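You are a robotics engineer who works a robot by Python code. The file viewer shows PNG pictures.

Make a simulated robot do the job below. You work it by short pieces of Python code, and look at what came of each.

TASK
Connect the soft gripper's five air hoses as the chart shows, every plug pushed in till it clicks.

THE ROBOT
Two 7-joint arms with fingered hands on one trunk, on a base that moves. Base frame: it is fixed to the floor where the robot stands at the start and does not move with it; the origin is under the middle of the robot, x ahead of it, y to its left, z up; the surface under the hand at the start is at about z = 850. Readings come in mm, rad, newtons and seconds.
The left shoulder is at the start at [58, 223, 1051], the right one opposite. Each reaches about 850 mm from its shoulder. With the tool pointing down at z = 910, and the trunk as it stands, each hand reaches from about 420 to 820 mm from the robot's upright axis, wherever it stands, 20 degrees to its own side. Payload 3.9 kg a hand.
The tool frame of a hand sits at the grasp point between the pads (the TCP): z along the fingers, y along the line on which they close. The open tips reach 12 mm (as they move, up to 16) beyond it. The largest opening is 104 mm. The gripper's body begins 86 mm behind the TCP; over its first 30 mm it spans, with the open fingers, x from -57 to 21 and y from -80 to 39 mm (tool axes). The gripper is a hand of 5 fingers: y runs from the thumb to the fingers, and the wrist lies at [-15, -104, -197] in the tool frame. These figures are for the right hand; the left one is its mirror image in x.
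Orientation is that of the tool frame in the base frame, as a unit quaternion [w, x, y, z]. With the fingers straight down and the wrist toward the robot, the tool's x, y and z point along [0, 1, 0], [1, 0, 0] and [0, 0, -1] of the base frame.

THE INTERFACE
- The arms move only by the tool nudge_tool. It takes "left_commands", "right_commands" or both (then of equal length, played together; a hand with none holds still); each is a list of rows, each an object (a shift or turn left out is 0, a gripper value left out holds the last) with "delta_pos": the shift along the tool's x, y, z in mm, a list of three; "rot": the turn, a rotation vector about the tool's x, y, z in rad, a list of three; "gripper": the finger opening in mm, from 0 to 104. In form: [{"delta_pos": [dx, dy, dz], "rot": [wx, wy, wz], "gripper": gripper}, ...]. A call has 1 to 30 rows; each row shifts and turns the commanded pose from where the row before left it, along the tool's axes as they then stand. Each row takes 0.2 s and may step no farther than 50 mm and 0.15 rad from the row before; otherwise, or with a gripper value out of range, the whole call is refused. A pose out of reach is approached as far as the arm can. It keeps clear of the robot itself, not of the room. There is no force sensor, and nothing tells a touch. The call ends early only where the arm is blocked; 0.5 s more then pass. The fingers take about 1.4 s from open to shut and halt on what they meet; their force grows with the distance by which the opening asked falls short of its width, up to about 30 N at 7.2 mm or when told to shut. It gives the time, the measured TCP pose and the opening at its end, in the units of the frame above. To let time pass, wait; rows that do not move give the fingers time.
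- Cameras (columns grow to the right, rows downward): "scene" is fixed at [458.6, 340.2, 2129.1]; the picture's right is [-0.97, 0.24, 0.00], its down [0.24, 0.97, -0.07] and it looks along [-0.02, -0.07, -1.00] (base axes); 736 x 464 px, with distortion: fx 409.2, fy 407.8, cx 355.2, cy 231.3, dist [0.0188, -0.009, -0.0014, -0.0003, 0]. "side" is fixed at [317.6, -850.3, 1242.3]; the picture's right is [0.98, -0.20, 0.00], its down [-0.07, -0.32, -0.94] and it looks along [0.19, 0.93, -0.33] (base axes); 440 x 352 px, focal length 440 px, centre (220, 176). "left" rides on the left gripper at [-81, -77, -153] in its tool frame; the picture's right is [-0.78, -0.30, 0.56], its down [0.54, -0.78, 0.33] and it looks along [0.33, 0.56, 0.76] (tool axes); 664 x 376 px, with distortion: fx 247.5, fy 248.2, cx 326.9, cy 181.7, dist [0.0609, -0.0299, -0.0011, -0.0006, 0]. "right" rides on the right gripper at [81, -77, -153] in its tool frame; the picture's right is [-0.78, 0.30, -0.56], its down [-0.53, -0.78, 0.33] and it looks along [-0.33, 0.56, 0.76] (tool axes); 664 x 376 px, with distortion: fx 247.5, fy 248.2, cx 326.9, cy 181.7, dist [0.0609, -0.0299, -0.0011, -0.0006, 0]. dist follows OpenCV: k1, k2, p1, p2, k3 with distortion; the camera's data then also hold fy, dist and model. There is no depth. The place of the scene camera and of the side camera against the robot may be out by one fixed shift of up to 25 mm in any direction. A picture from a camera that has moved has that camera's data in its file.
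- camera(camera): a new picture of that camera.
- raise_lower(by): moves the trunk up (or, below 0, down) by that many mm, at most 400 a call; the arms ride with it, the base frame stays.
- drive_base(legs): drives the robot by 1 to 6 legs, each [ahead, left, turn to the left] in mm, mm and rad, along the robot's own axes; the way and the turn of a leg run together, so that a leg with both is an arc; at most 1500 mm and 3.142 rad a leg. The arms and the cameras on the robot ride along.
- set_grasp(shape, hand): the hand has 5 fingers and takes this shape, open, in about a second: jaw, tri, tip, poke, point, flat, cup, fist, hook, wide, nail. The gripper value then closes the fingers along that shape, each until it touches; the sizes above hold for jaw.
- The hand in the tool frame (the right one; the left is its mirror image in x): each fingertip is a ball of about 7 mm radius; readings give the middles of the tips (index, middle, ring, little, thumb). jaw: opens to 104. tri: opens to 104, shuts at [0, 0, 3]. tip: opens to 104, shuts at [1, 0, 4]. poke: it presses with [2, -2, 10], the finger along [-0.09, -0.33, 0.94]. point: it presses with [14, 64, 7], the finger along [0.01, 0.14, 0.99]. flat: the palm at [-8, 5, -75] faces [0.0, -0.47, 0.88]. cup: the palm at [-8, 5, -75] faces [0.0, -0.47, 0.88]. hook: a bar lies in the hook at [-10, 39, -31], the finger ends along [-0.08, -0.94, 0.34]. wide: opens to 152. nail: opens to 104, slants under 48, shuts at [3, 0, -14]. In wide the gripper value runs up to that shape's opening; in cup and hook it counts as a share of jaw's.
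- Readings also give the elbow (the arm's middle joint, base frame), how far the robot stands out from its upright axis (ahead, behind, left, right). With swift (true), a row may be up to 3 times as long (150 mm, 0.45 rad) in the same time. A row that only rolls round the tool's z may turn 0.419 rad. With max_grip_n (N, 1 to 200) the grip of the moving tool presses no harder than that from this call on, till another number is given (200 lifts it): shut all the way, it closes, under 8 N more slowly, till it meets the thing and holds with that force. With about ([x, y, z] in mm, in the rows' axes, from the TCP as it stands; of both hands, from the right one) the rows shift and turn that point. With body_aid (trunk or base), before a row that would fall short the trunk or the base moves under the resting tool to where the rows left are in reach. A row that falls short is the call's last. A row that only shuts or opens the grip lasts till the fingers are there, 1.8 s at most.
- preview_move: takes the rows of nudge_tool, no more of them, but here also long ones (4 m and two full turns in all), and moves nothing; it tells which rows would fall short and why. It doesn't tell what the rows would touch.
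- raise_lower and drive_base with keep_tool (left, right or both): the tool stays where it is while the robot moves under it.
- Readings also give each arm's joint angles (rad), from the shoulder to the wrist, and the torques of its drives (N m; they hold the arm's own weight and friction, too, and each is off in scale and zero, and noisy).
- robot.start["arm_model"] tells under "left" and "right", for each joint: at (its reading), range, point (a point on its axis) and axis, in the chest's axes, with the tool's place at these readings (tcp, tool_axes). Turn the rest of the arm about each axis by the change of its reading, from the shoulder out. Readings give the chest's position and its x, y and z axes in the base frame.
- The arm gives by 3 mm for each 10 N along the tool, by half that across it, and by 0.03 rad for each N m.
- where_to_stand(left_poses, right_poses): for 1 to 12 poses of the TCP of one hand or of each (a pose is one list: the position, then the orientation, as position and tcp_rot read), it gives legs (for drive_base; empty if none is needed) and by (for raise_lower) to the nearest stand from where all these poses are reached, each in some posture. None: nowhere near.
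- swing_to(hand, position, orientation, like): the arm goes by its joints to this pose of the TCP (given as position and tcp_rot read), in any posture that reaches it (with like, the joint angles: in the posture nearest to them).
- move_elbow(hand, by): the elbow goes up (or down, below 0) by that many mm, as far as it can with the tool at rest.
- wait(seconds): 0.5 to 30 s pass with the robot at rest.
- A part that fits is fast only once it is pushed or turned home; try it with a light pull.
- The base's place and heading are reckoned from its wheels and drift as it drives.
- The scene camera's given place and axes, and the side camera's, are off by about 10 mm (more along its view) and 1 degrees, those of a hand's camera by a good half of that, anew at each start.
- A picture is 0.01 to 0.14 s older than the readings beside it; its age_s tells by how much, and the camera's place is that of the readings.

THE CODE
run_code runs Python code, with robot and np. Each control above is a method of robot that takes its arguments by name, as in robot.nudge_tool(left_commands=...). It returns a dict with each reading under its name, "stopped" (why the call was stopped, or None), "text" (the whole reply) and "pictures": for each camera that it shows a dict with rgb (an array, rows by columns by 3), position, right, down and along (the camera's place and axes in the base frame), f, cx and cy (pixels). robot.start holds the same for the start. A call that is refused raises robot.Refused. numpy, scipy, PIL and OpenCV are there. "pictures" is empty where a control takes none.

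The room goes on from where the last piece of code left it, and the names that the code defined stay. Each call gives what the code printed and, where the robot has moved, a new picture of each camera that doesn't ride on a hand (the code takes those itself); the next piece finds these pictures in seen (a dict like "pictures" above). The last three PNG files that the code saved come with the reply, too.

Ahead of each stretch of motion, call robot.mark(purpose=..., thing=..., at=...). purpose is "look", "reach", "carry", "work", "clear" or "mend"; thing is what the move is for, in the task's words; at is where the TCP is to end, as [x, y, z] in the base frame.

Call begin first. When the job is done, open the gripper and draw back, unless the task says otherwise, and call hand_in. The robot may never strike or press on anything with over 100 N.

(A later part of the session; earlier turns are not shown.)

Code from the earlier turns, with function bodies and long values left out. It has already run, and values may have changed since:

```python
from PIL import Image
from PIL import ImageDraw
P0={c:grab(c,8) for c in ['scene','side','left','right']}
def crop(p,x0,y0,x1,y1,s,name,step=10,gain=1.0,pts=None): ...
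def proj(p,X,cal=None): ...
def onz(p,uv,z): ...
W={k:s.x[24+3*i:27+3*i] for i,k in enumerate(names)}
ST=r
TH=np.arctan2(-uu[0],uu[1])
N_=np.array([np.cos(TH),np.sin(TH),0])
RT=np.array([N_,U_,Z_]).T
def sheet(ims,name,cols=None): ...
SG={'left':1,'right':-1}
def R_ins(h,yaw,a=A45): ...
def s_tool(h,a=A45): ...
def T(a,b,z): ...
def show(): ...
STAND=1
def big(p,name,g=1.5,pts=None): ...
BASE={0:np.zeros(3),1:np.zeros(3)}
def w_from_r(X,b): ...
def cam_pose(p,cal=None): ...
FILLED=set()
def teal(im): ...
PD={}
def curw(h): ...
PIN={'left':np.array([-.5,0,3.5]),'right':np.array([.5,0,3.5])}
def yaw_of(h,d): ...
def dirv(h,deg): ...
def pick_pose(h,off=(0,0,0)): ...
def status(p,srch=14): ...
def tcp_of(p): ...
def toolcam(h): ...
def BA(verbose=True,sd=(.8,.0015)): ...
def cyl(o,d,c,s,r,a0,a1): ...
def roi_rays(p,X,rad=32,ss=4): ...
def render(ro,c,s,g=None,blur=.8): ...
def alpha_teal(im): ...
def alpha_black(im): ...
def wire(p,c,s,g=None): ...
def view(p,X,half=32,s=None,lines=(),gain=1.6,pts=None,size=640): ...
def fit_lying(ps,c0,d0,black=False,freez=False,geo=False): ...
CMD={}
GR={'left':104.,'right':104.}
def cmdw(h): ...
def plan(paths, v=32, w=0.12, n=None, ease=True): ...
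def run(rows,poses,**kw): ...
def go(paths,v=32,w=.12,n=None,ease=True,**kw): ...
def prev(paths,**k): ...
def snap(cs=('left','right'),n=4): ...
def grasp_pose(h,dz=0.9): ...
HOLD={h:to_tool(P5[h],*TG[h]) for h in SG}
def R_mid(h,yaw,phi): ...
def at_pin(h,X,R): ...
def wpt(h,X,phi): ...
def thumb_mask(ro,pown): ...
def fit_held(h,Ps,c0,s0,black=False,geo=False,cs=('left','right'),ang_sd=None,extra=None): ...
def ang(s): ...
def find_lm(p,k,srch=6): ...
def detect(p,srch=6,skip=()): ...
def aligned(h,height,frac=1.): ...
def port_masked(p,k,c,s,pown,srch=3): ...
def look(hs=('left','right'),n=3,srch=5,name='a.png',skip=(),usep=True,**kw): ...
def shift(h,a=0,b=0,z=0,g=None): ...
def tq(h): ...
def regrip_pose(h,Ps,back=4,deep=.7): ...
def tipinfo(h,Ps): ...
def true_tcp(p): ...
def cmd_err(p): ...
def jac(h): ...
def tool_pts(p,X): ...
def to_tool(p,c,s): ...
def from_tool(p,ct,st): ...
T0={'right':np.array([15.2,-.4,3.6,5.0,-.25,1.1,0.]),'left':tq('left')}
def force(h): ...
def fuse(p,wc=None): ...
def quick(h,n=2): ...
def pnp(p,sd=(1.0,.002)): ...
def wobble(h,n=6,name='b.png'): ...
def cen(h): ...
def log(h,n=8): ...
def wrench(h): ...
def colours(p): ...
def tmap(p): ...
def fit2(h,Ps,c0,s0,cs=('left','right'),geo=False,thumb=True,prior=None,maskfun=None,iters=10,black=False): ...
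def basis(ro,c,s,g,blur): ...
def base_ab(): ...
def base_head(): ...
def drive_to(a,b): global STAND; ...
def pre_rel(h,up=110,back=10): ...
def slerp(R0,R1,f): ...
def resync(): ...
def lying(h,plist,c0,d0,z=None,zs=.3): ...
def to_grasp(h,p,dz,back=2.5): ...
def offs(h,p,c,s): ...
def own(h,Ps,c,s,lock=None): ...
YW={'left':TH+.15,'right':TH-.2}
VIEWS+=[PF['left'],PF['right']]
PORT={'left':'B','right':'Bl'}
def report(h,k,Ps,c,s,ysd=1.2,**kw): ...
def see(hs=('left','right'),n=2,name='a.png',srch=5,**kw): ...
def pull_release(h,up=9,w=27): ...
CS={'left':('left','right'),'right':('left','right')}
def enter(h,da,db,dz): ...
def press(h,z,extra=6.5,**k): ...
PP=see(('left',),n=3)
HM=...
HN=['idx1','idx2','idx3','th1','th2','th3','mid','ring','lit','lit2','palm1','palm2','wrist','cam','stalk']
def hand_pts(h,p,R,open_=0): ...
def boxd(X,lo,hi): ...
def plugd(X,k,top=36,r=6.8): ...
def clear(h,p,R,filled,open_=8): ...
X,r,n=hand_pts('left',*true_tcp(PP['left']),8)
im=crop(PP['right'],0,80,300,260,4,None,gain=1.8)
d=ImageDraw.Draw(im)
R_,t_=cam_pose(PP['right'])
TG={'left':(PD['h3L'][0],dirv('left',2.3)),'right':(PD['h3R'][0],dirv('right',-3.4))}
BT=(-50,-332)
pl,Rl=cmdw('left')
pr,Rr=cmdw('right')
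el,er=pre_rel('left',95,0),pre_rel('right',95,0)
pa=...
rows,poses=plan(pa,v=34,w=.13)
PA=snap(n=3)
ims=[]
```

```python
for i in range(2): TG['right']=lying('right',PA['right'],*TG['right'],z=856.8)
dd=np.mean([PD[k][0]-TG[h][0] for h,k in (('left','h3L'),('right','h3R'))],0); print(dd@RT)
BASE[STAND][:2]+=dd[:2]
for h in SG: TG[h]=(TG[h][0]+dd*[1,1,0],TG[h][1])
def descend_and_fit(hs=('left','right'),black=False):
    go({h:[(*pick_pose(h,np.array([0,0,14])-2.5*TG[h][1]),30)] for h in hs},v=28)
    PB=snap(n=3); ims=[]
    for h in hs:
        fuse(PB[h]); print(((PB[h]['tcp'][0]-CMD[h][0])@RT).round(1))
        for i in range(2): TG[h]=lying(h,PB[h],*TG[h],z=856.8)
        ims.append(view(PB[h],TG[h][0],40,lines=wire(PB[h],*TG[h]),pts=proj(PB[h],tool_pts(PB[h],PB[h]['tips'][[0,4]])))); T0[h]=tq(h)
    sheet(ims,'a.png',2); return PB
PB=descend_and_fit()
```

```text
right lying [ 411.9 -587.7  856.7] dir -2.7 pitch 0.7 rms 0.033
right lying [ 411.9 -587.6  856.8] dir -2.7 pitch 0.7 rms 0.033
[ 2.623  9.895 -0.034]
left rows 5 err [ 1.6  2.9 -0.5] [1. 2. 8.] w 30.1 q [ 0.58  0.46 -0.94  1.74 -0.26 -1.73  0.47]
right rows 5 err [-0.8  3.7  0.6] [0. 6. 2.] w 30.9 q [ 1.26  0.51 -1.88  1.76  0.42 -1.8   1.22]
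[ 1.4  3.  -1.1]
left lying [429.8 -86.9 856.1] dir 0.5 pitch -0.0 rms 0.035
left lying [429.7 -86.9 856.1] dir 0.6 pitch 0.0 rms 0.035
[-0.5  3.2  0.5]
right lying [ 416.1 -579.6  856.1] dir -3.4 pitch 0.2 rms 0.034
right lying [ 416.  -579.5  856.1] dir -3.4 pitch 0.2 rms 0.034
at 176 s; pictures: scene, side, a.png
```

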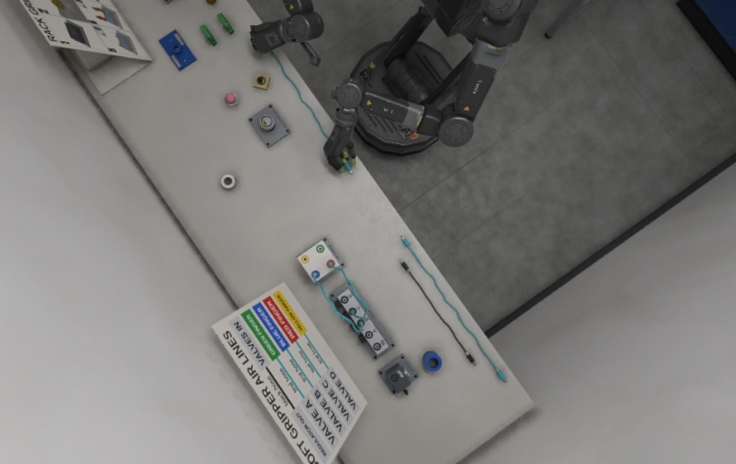

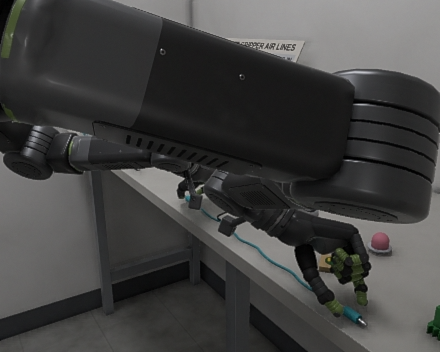

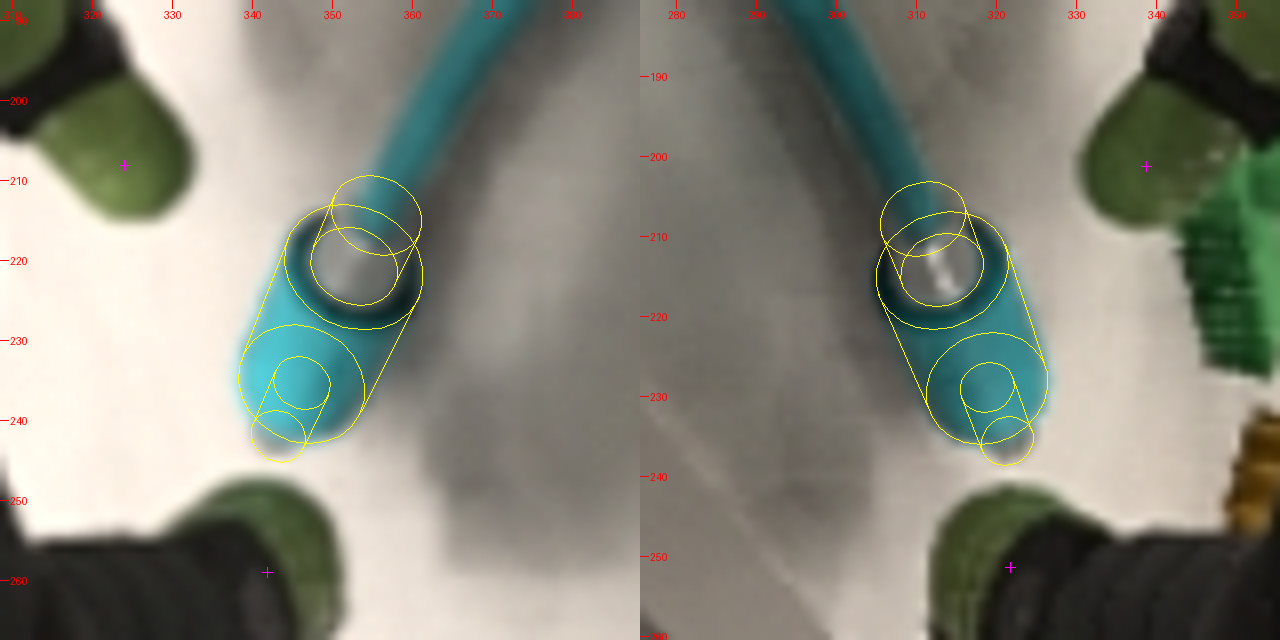

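```python
def grasp_lift(PB,hs=('left','right'),da=1.2,chk=True):
    go({h:[(to_grasp(h,PB[h],-1.6)[0]+da*N_,cmdw(h)[1],22)] for h in hs},n=4); print({h:force(h) for h in hs})
    go({h:[shift(h,0,0,0,0)] for h in hs},n=1,max_grip_n=10); print({h:force(h) for h in hs})
    robot.mark(purpose='carry',thing=CARRY,at=list(W[PORT[hs[0]]]+[0,0,50]))
    go({h:[shift(h,0,-4*SG[h],22)] for h in hs},v=10)
    PE=snap(n=2); ims=[]
    for h in hs:
        fuse(PE[h],0)
        if chk: ims.append(own(h,PE,*from_tool(PE[h],PIN[h]+[0,1,0]+3*s_tool(h)+1.5*np.array([-SG[h]*.707,0,.707]),s_tool(h))))
        else: ims.append(view(PE[h],tool_pts(PE[h],PIN[h])[0],36,gain=2.5))
    sheet(ims,'a.png',2); return PE
PORT={'left':'D','right':'Y'}; CARRY='teal hose to valve D and the yellow finger'
PE=grasp_lift(PB)
```

```text
left rows 4 err [0.8 0.7 1.5] [3. 1. 8.] w 21.9 q [ 0.56  0.44 -0.96  1.71 -0.28 -1.7   0.49]
right rows 4 err [0.8 3.4 3.9] [-2. -3.  2.] w 21.0 q [ 1.24  0.51 -1.89  1.72  0.4  -1.76  1.22]
{'left': array([0.8, 0.8, 2.8]), 'right': array([2.6, 0.6, 8.5])}
left rows 1 err [1.6 2.6 3.5] [ 2. -4.  6.] w 5.2 q [ 0.56  0.44 -0.96  1.71 -0.28 -1.7   0.49]
right rows 1 err [0.9 3.9 3.9] [-1. -2.  5.] w 17.1 q [ 1.24  0.51 -1.89  1.72  0.39 -1.76  1.22]
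{'left': array([ 1. , -0.1,  5.1]), 'right': array([2.7, 1.1, 9.1])}
left rows 4 err [0.7 2.3 0.1] [1. 2. 8.] w 6.1 q [ 0.59  0.45 -0.96  1.75 -0.25 -1.75  0.47]
right rows 4 err [1.1 1.8 0.8] [-1.  7.  1.] w 14.0 q [ 1.27  0.52 -1.87  1.76  0.42 -1.79  1.19]
left plug beyond tips [-1.   1.9] tips behind ctr [2.3 4.1] y [-11.   12.3]
   hold [0.9 1.  6.5] [ 0.732 -0.01   0.681] rms 0.049
right plug beyond tips [2.6 3.2] tips behind ctr [3.2 2.3] y [-11.6  13.9]
   hold [0.  2.2 7. ] [-0.768  0.016  0.64 ] rms 0.045
at 180 s; pictures: scene, side, a.png
```

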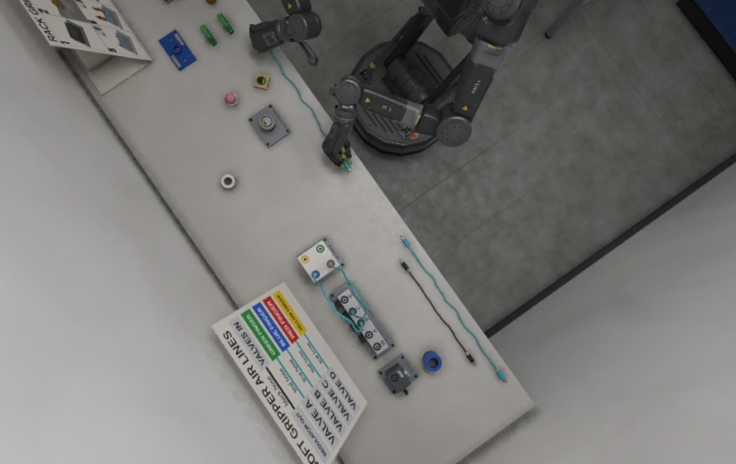

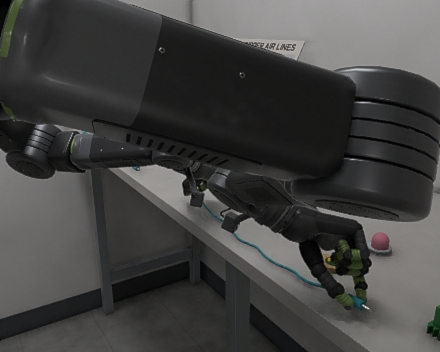

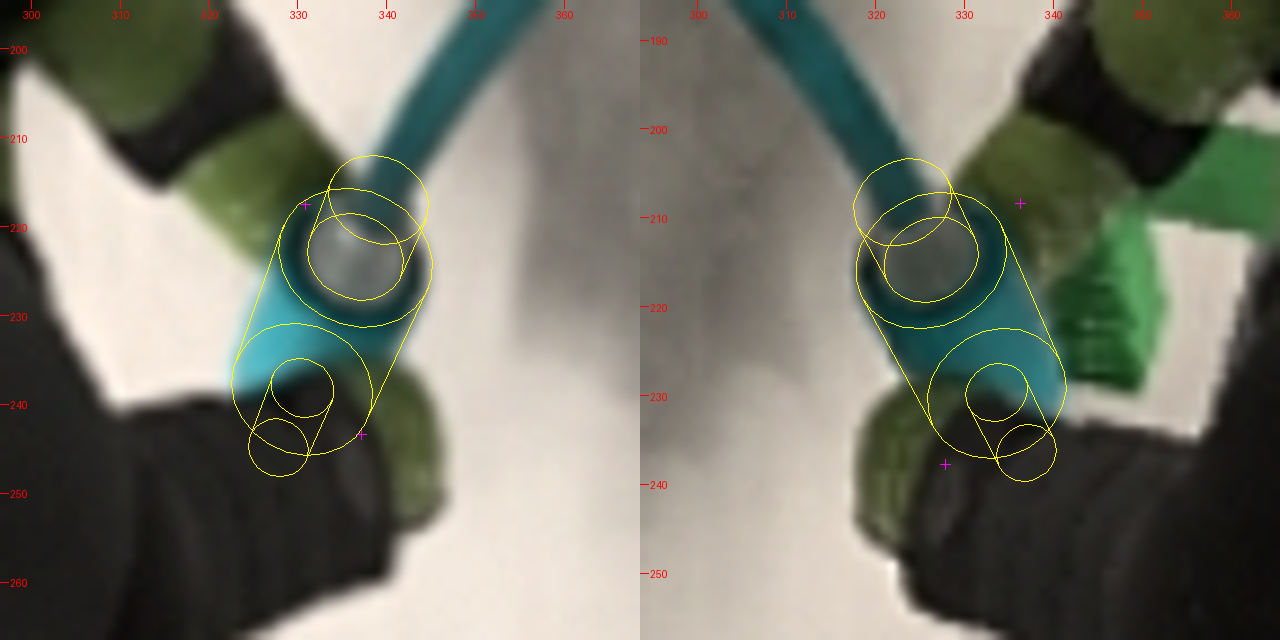

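```python
import inspect
show()
```

```text
t 179.9 base [ -55.1 -349.3] 0.0008 chest [ -82. -346. 1242.] travel [-356.0, 35.0]
left [ 426.7 -103.7  880.6] w 6.1 q [ 0.59  0.45 -0.96  1.75 -0.25 -1.75  0.47] elb [ 132.    5. 1000.] tips [-1.4, 12.0, 5.7] [-0.9, -11.3, 2.2]
right [ 413.4 -579.7  879.6] w 14.0 q [ 1.27  0.52 -1.87  1.76  0.42 -1.79  1.19] elb [ 238. -715. 1147.] tips [1.0, 13.8, 2.8] [-0.4, -11.7, 3.2]
at 180 s; pictures: none, as the robot has not moved
```

```python
PE=snap(n=2); ims=[]
for h in SG:
    fuse(PE[h],0); ims.append(own(h,PE,*from_tool(PE[h],*HOLD[h])))
for h in SG: ims.append(view(PE[h],from_tool(PE[h],*HOLD[h])[0],36,gain=2))
sheet(ims,'a.png',2)
print(GR, PIN, CS)
```

```text
left plug beyond tips [-1.1  1.8] tips behind ctr [2.3 4. ] y [-11.2  12.1]
   hold [0.9 0.8 6.3] [ 0.733 -0.015  0.68 ] rms 0.051
right plug beyond tips [2.6 3.2] tips behind ctr [3.3 2.3] y [-11.6  13.9]
   hold [0.  2.2 7. ] [-0.768  0.013  0.64 ] rms 0.047
{'left': 0.0, 'right': 0.0} {'left': array([-0.5,  0. ,  3.5]), 'right': array([0.5, 0. , 3.5])} {'left': ('left', 'right'), 'right': ('left', 'right')}
at 180 s; pictures: a.png
```

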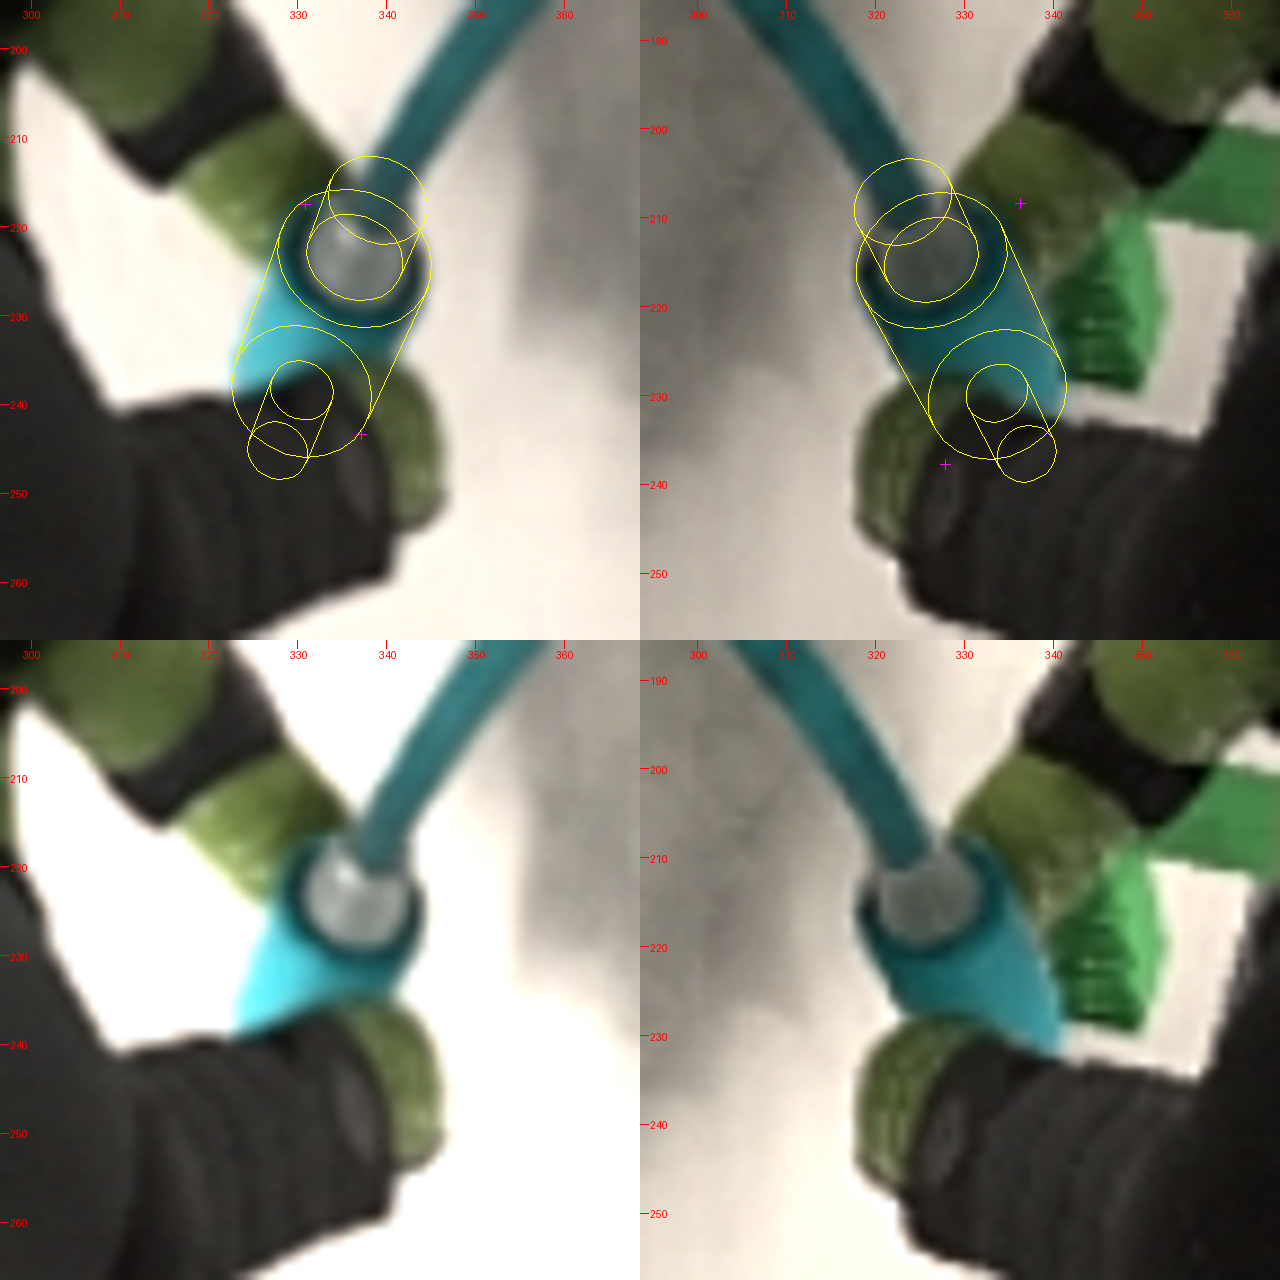

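```python
print(TG, T0, cmdw('right')[0]@RT, from_tool(PE['right'],*HOLD['right'])[0]@RT, tool_pts(PE['right'],PE['right']['tips'])@RT)
print(tool_pts(PE['left'],PE['left']['tips'])@RT)
```

```text
{'left': (array([432.51 ,  71.824, 856.141]), array([-0.347,  0.938,  0.   ])), 'right': (array([ 595.156, -393.32 ,  856.134]), array([ 0.3  , -0.954,  0.   ]))} {'right': array([15.03,  1.29,  5.06,  1.14, -0.89, -0.59, -0.03]), 'left': array([14.95,  2.03,  6.49,  4.5 , -0.94,  0.19,  0.15])} [ 417.981 -574.089  878.817] [ 421.528 -576.79   874.396] [[ 433.347 -573.695  876.567]
 [ 417.625 -537.299  925.352]
 [ 417.269 -544.908  941.484]
 [ 415.632 -547.295  953.729]
 [ 407.82  -573.778  877.432]]
[[ 441.882  -92.59   874.549]
 [ 426.253 -129.383  925.568]
 [ 423.87  -122.776  942.332]
 [ 424.546 -118.753  953.997]
 [ 418.564  -94.43   877.43 ]]
at 180 s; pictures: none, as the robot has not moved
```

```python
h='right'
robot.mark(purpose='mend',thing='right plug of the third hose (weak pinch)',at=list(cmdw(h)[0]+[0,0,-20]))
T0[h]=tq(h)
go({h:[shift(h,0,0,-19.8)]},n=4); print(force(h))
go({h:[shift(h,0,0,0,20)]},n=1); print(force(h))
PB=snap(n=3); fuse(PB[h],0)
c,s=from_tool(PB[h],*HOLD[h]); c[2]=856.8; s=s*[1,1,0]; s/=np.linalg.norm(s)
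for i in range(2): c,s=lying(h,PB[h],c,s,z=856.8)
TG[h]=(c,s); offs(h,PB[h],c,s)
print(tool_pts(PB[h],PB[h]['tips'][[0,4]])@RT, tool_pts(PB[h],PIN[h])@RT)
sheet([view(PB[h],c,36,lines=wire(PB[h],c,s),pts=proj(PB[h],tool_pts(PB[h],PB[h]['tips'][[0,4]])))],'a.png',1)
```

```text
right rows 4 err [1.4 2.7 2.3] [-4. -0. -0.] w 13.6 q [ 1.23  0.5  -1.88  1.71  0.39 -1.77  1.21]
[ 0.7 -0.4  5.8]
right rows 1 err [-1.2  3.   1.7] [-5.  1. -1.] w 17.7 q [ 1.23  0.5  -1.88  1.72  0.39 -1.77  1.21]
[-1.3 -0.2  5.9]
right lying [ 419.3 -579.7  855.8] dir -0.5 pitch 0.5 rms 0.076
right lying [ 418.9 -579.3  856. ] dir -0.8 pitch 0.6 rms 0.076
right plug beyond tips [3.1 3.7] tips behind ctr [4.7 5.5] y [-12.5  15.3]
[[ 431.617 -574.867  859.057]
 [ 403.847 -573.596  859.744]] [[ 417.654 -573.701  857.879]]
at 183 s; pictures: scene, side, a.png
```

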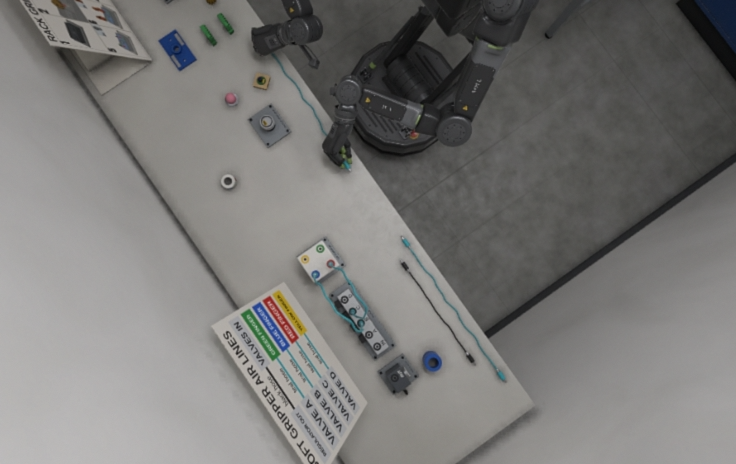

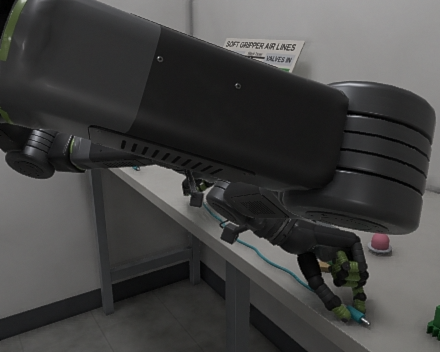

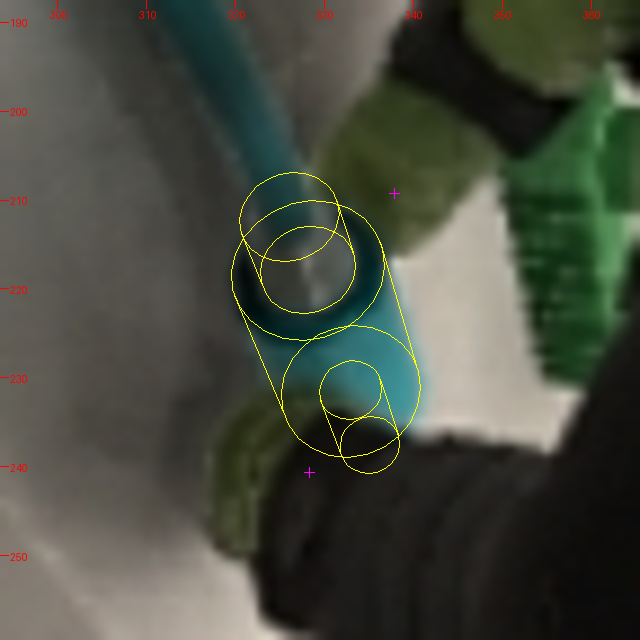

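```python
go({h:[shift(h,0.6,-2.2,1.2)]},n=2); print(force(h))
go({h:[shift(h,0,0,0,0)]},n=1,max_grip_n=10); print(force(h), ST['right_fingertips'])
```

```text
right rows 2 err [-1.8  3.5  0.8] [-0.  2.  0.] w 19.1 q [ 1.24  0.5  -1.9   1.72  0.4  -1.76  1.22]
[-0.6  0.5  4. ]
right rows 1 err [1.6 3.6 1.3] [-0.  1. -1.] w 7.5 q [ 1.25  0.5  -1.89  1.72  0.4  -1.76  1.22]
[2.4 0.7 4.6] [[0.0, 14.8, 5.2], [-7.6, -2.7, -52.9], [-24.8, -6.5, -60.1], [-35.3, -7.9, -66.2], [0.1, -9.4, 2.9]]
at 185 s; pictures: scene, side
```

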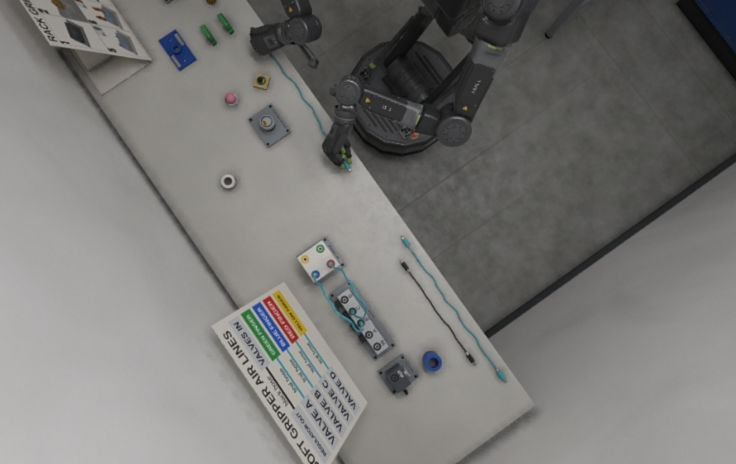

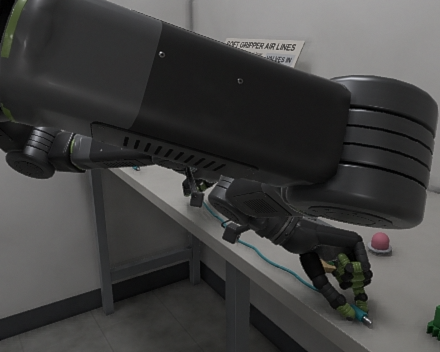

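```python
robot.mark(purpose='carry',thing='third hose (valve D to yellow finger)',at=list(W['Y']+[0,0,50]))
go({h:[shift(h,0,3,21)]},v=10)
resync()
PE=snap(n=2); ims=[]
for g in SG:
    fuse(PE[g],0); ims.append(own(g,PE,*from_tool(PE[g],*HOLD[g])))
sheet(ims,'a.png',2); show(); print(base_ab(), YW, CARRY)
```

```text
right rows 4 err [ 0.8  2.1 -0.8] [-1.  7.  1.] w 7.8 q [ 1.27  0.51 -1.87  1.76  0.43 -1.8   1.2 ]
left resync [ 1.6  3.3 -0.7]
right resync [ 0.8  2.1 -0.5]
left plug beyond tips [-0.5  1. ] tips behind ctr [2.5 4.5] y [-10.7  13.3]
   hold [0.6 1.3 7. ] [ 0.721 -0.015  0.693] rms 0.048
right plug beyond tips [1.1 3.1] tips behind ctr [1.1 3.8] y [-10.8  11.9]
   hold [0.2 2.8 6.9] [-0.701  0.101  0.706] rms 0.052
t 186.6 base [ -55.1 -349.3] 0.0008 chest [ -82. -348. 1242.] travel [-356.0, 35.0]
left [ 428.1 -103.6  879.7] w 6.0 q [ 0.59  0.45 -0.96  1.75 -0.25 -1.75  0.47] elb [ 132.    5. 1000.] tips [-1.4, 12.0, 5.7] [-2.1, -12.0, 3.0]
right [ 413.8 -578.5  880.4] w 7.8 q [ 1.27  0.51 -1.87  1.76  0.43 -1.8   1.2 ] elb [ 239. -714. 1151.] tips [1.0, 13.6, 4.6] [-0.1, -9.1, 2.9]
[ -50.487 -343.995] {'left': np.float64(0.5141718184666058), 'right': np.float64(0.16417181846660578)} teal hose to valve D and the yellow finger
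at 187 s; pictures: scene, side, a.png
```

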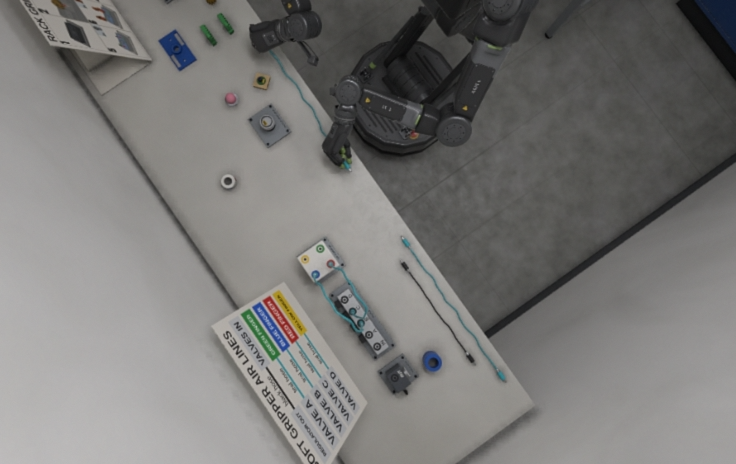

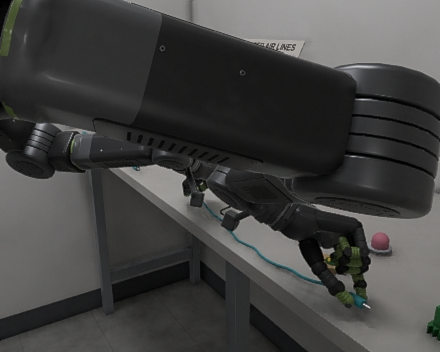

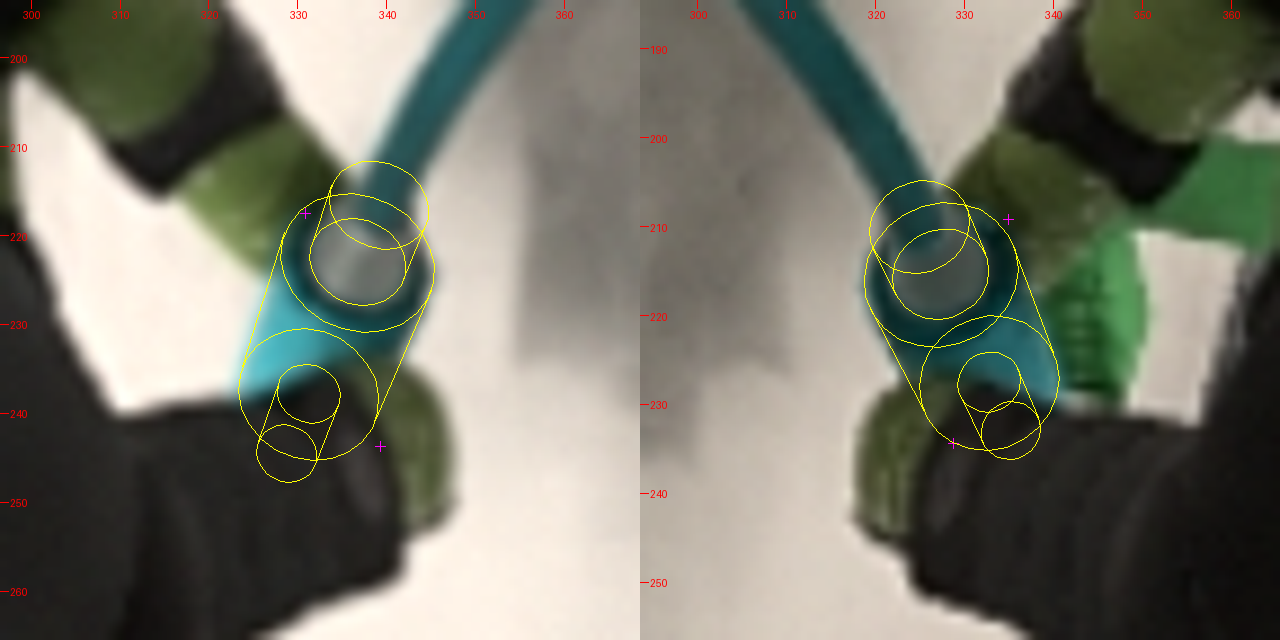

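```python
y0={g:yaw_of(g,TG[g][1]) for g in SG}
paths={'left':[wpt('left',T(429,-130,925),30),wpt('left',T(426,-190,980),65),wpt('left',T(424,-232,1010),90)],
       'right':[wpt('right',T(419,-540,945),30),wpt('right',T(421,-490,1030),65),wpt('right',T(424,-456,1075),90)]}
prev(paths)
```

```text
{'left': 17, 'right': 17} every row is in reach
left
at 187 s; pictures: scene, side
```

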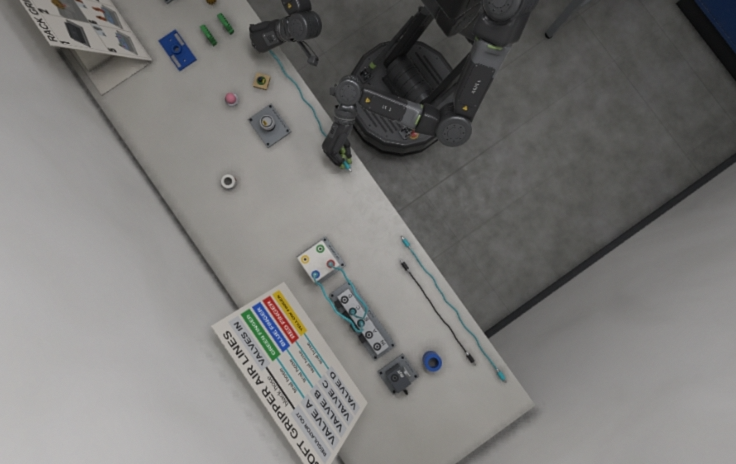

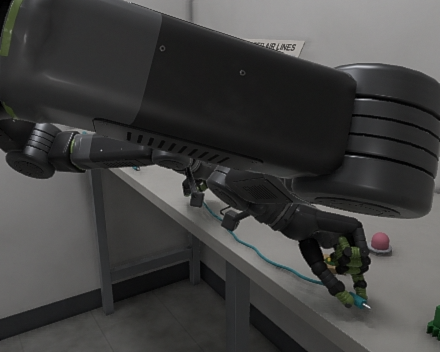

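```python
robot.mark(purpose='carry',thing=CARRY,at=list(W['Y']+[0,0,60]))
go(paths)
drive_to(50,80)
resync()
Ps=snap(n=3)
for g in SG: fuse(Ps[g]); status(Ps[g])
show()
sheet([Image.fromarray(Ps[g]['rgb'].astype(np.uint8)).resize((1328,752)) for g in SG],'a.png',1)
```

```text
left rows 17 err [ 0.3 -0.5 -0.7] [ 5. -3.  7.] w 5.2 q [ 0.31  0.25 -0.1   2.09  0.63 -1.4   0.8 ]
right rows 17 err [-0.3  0.3 -0. ] [-2.  3.  5.] w 7.8 q [ 1.18  1.06 -1.23  2.17  0.84 -0.86  1.74]
left after drive err [-2.4 -3.4 -1. ]
right after drive err [-3.9 -2.9 -1.2]
left resync [-2.8 -3.5 -1.3]
right resync [-3.  -2.5 -0.5]
left IN:0.95,0.49,[1.2 3.3]; A:0.84,0.41,[1.  3.3]; G:0.96,0.33,[1.  4.1]; OUT:0.89,0.23,[1.4 3.1]; g1:0.96,0.40,[1.2 3.8]; g3:0.96,0.33,[0.9 3.8]; v3:0.89,0.44,[1.5 4.1]; v4:0.87,0.29,[ 0.4 -6.8]; r1:0.93,0.47,[1.6 3.2]; r2:0.94,0.44,[1.1 2.7]; r4:0.78,0.17,[13.4  5.7]; m1:0.93,0.42,[0.3 2.8]; m2:0.84,0.37,[0.3 2.6]; m3:0.91,0.47,[0.5 2.7]; m4:0.86,0.41,[0.8 2.8]
right IN:0.86,0.40,[1.9 3.3]; A:0.87,0.42,[1.8 3.4]; D:0.93,0.43,[1.8 3.3]; G:0.97,0.41,[0.9 3.2]; Y:0.91,0.32,[1.  3.1]; OUT:0.78,0.17,[2.3 3.9]; g1:0.97,0.45,[1.2 3.6]; g2:0.94,0.47,[1.4 3.7]; g4:0.95,0.48,[1.7 3.1]; v1:0.91,0.40,[1.3 3.7]; r1:0.82,0.35,[-8.  -8.2]; r2:0.81,0.33,[1.8 2.2]
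t 194.9 base [50.3 67.9] 0.0058 chest [  20.   69. 1241.] travel [-355.0, 36.0]
left [ 521.9  179.6 1011.1] w 5.2 q [ 0.31  0.25 -0.1   2.09  0.63 -1.4   0.8 ] elb [173. 371. 944.] tips [-1.4, 12.0, 5.7] [0.3, -11.8, 2.5]
right [ 520.4  -49.5 1075.9] w 7.8 q [ 1.18  1.06 -1.23  2.17  0.84 -0.86  1.74] elb [ 223. -430. 1178.] tips [1.0, 13.6, 4.6] [1.0, -11.7, 2.5]
at 195 s; pictures: scene, side, a.png
```

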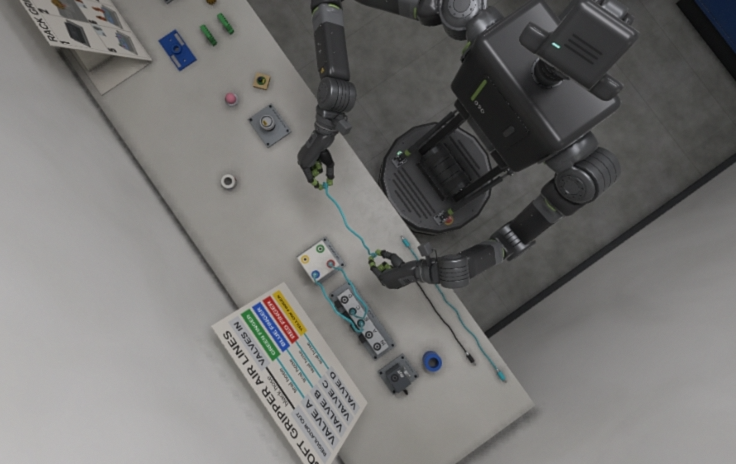

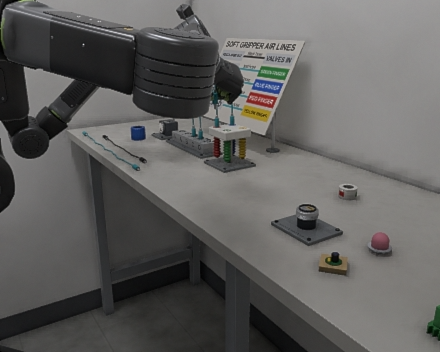

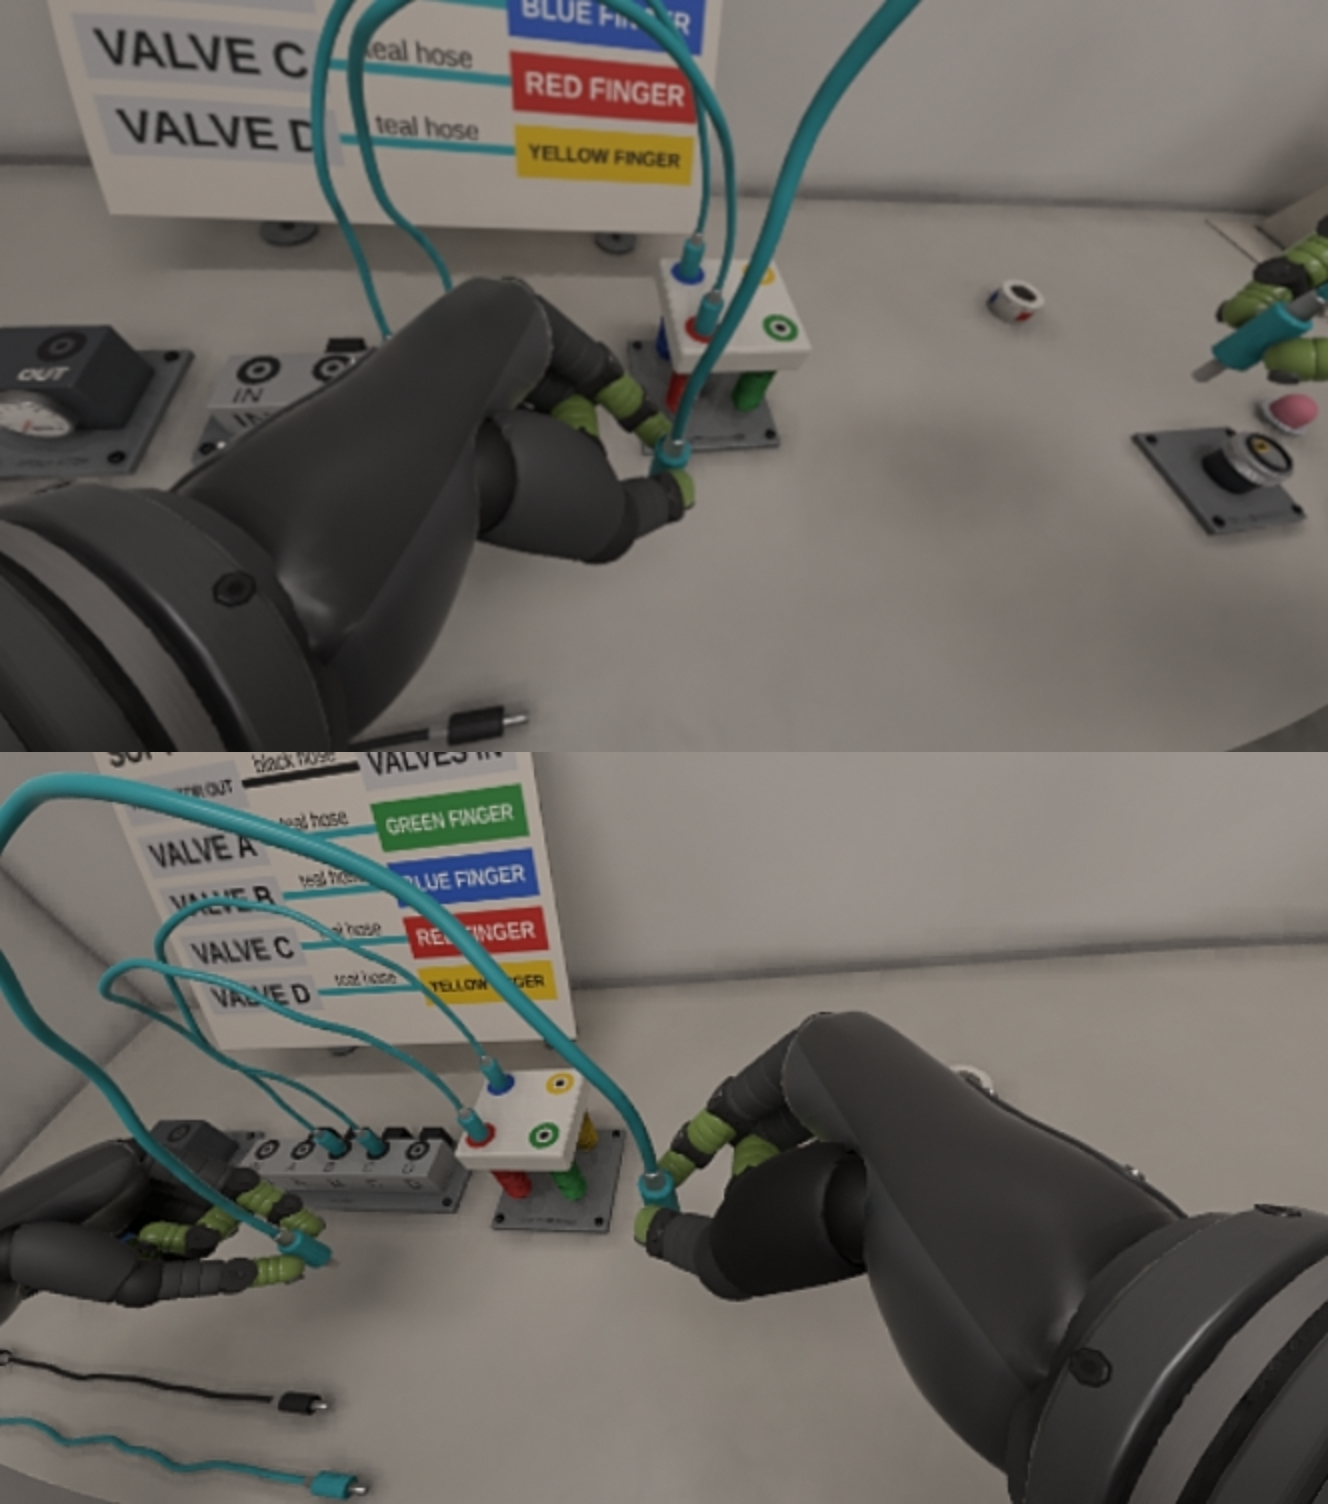

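```python
for g in SG: detect(Ps[g],7); print(g,list(Ps[g]['obs']))
VIEWS+=[Ps[g] for g in SG]; BA()
ims=[]
for g in SG: ims+=report(g,PORT[g],Ps,*from_tool(Ps[g],*HOLD[g]))
sheet(ims,'a.png',2); print(base_ab())
```

```text
left ['IN', 'G', 'OUT', 'g1', 'g3', 'v3', 'v4', 'r1', 'r2', 'm1', 'm3']
right ['IN', 'A', 'D', 'G', 'Y', 'g1', 'g2', 'g4', 'v1']
left [-0.74 -2.39 -5.92] [  4.9 -10.1   4.6] +- [0.43 0.64 0.7 ]
right [-3.11  1.56 -5.63] [ -4.4 -12.3  -2.1] +- [0.5  0.68 0.81]
base {3: [1.2958, -3.6288, 0.0041], 4: [0.0, 0.0, 0.0], 5: [0.7057, 1.582, 0.0063]}
{'IN': [668.8, 409.0, 890.0], 'D': [669.1, 241.2, 890.0], 'G': [637.3, 79.2, 959.9], 'Bl': [689.2, 131.3, 959.9], 'OUT': [677.7, 507.9, 905.7], 'v1': [631.2, 211.1, 858.7]} sz 0.53
rms [0.3, 0.2, 0.4, 0.2, 0.2, 0.3, 4.8, 0.3]
left D tip-port [-143.9  -62.7   89.8] ctr [-144.1  -62.   114.8] tilt [ 0.5 -1.6] hold [1.1 1.4 7.9] [ 0.685 -0.     0.729] rms 0.059
left plug beyond tips [-0.3  3.1] tips behind ctr [3.3 4.5] y [-10.6  13.2]
right Y tip-port [-162.6 -117.7   87.8] ctr [-162.3 -118.7  112.8] tilt [-0.7  2.4] hold [1.1 1.6 6.9] [-0.678 -0.018  0.735] rms 0.051
right plug beyond tips [1.6 3.1] tips behind ctr [1.8 2.9] y [-12.   13.3]
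[52.035 68.858]
at 195 s; pictures: a.png
```

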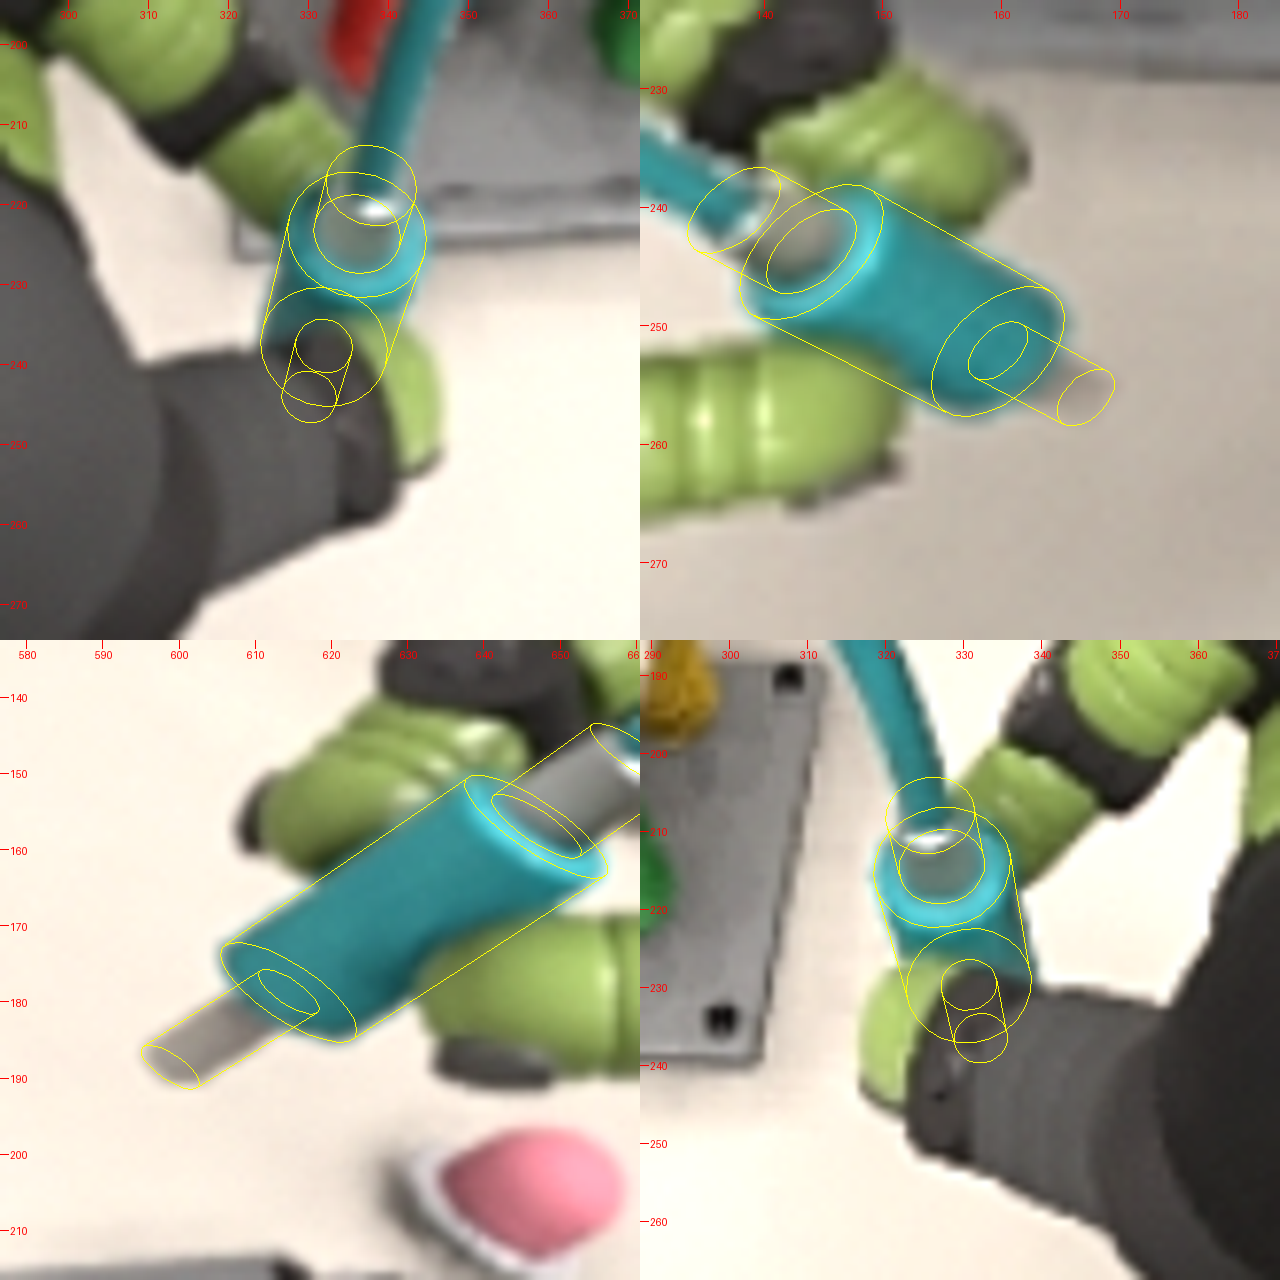

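```python
VIEWS[-2]['obs'].pop('v4'); BA(False)
for g in SG: report(g,PORT[g],Ps,*from_tool(Ps[g],*HOLD[g]))
h='right'; pT,RTg=aligned(h,9); print(clear(h,pT,RTg,FILLED))
p0,R0=cmdw(h)
paths={h:[(pT+T(-45,-35,42),slerp(R0,RTg,.7)),(pT,RTg)]}
prev(paths)
robot.mark(purpose='carry',thing='right plug to the yellow finger port',at=list(pT))
go(paths)
Ps=see(('right',))
```

```text
left D tip-port [-143.9  -62.7   89.8] ctr [-144.1  -62.   114.7] tilt [ 0.4 -1.6] hold [1.1 1.4 7.9] [ 0.685 -0.     0.728] rms 0.059
left plug beyond tips [-0.3  3.1] tips behind ctr [3.4 4.5] y [-10.6  13.2]
right Y tip-port [-162.6 -117.7   87.8] ctr [-162.3 -118.7  112.8] tilt [-0.7  2.4] hold [1.1 1.6 6.9] [-0.678 -0.018  0.735] rms 0.052
right plug beyond tips [1.6 3.1] tips behind ctr [1.8 2.9] y [-12.   13.3]
{}
{'right': 9} every row is in reach
right 
right rows 9 err [-0.2 -2.6  1.5] [ 0.  3. -1.] w 6.5 q [ 1.22  0.45 -1.34  1.38  0.77 -0.71  1.57]
{'left': ['IN', 'G', 'OUT', 'g1', 'g3', 'v3', 'r1', 'r2', 'm1', 'm3', 'm4', 'Y'], 'right': ['D', 'G', 'g1', 'g2', 'v1', 'v2']}
right Y tip-port [ 0.3 -2.1  9.7] ctr [ 0.6 -2.5 34.7] tilt [-0.6  0.7] hold [0.5 1.6 6.5] [-0.671 -0.03   0.741] rms 0.044
right plug beyond tips [1.7 3.2] tips behind ctr [1.2 2.6] y [-12.6  11.9]
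at 199 s; pictures: scene, side, a.png
```

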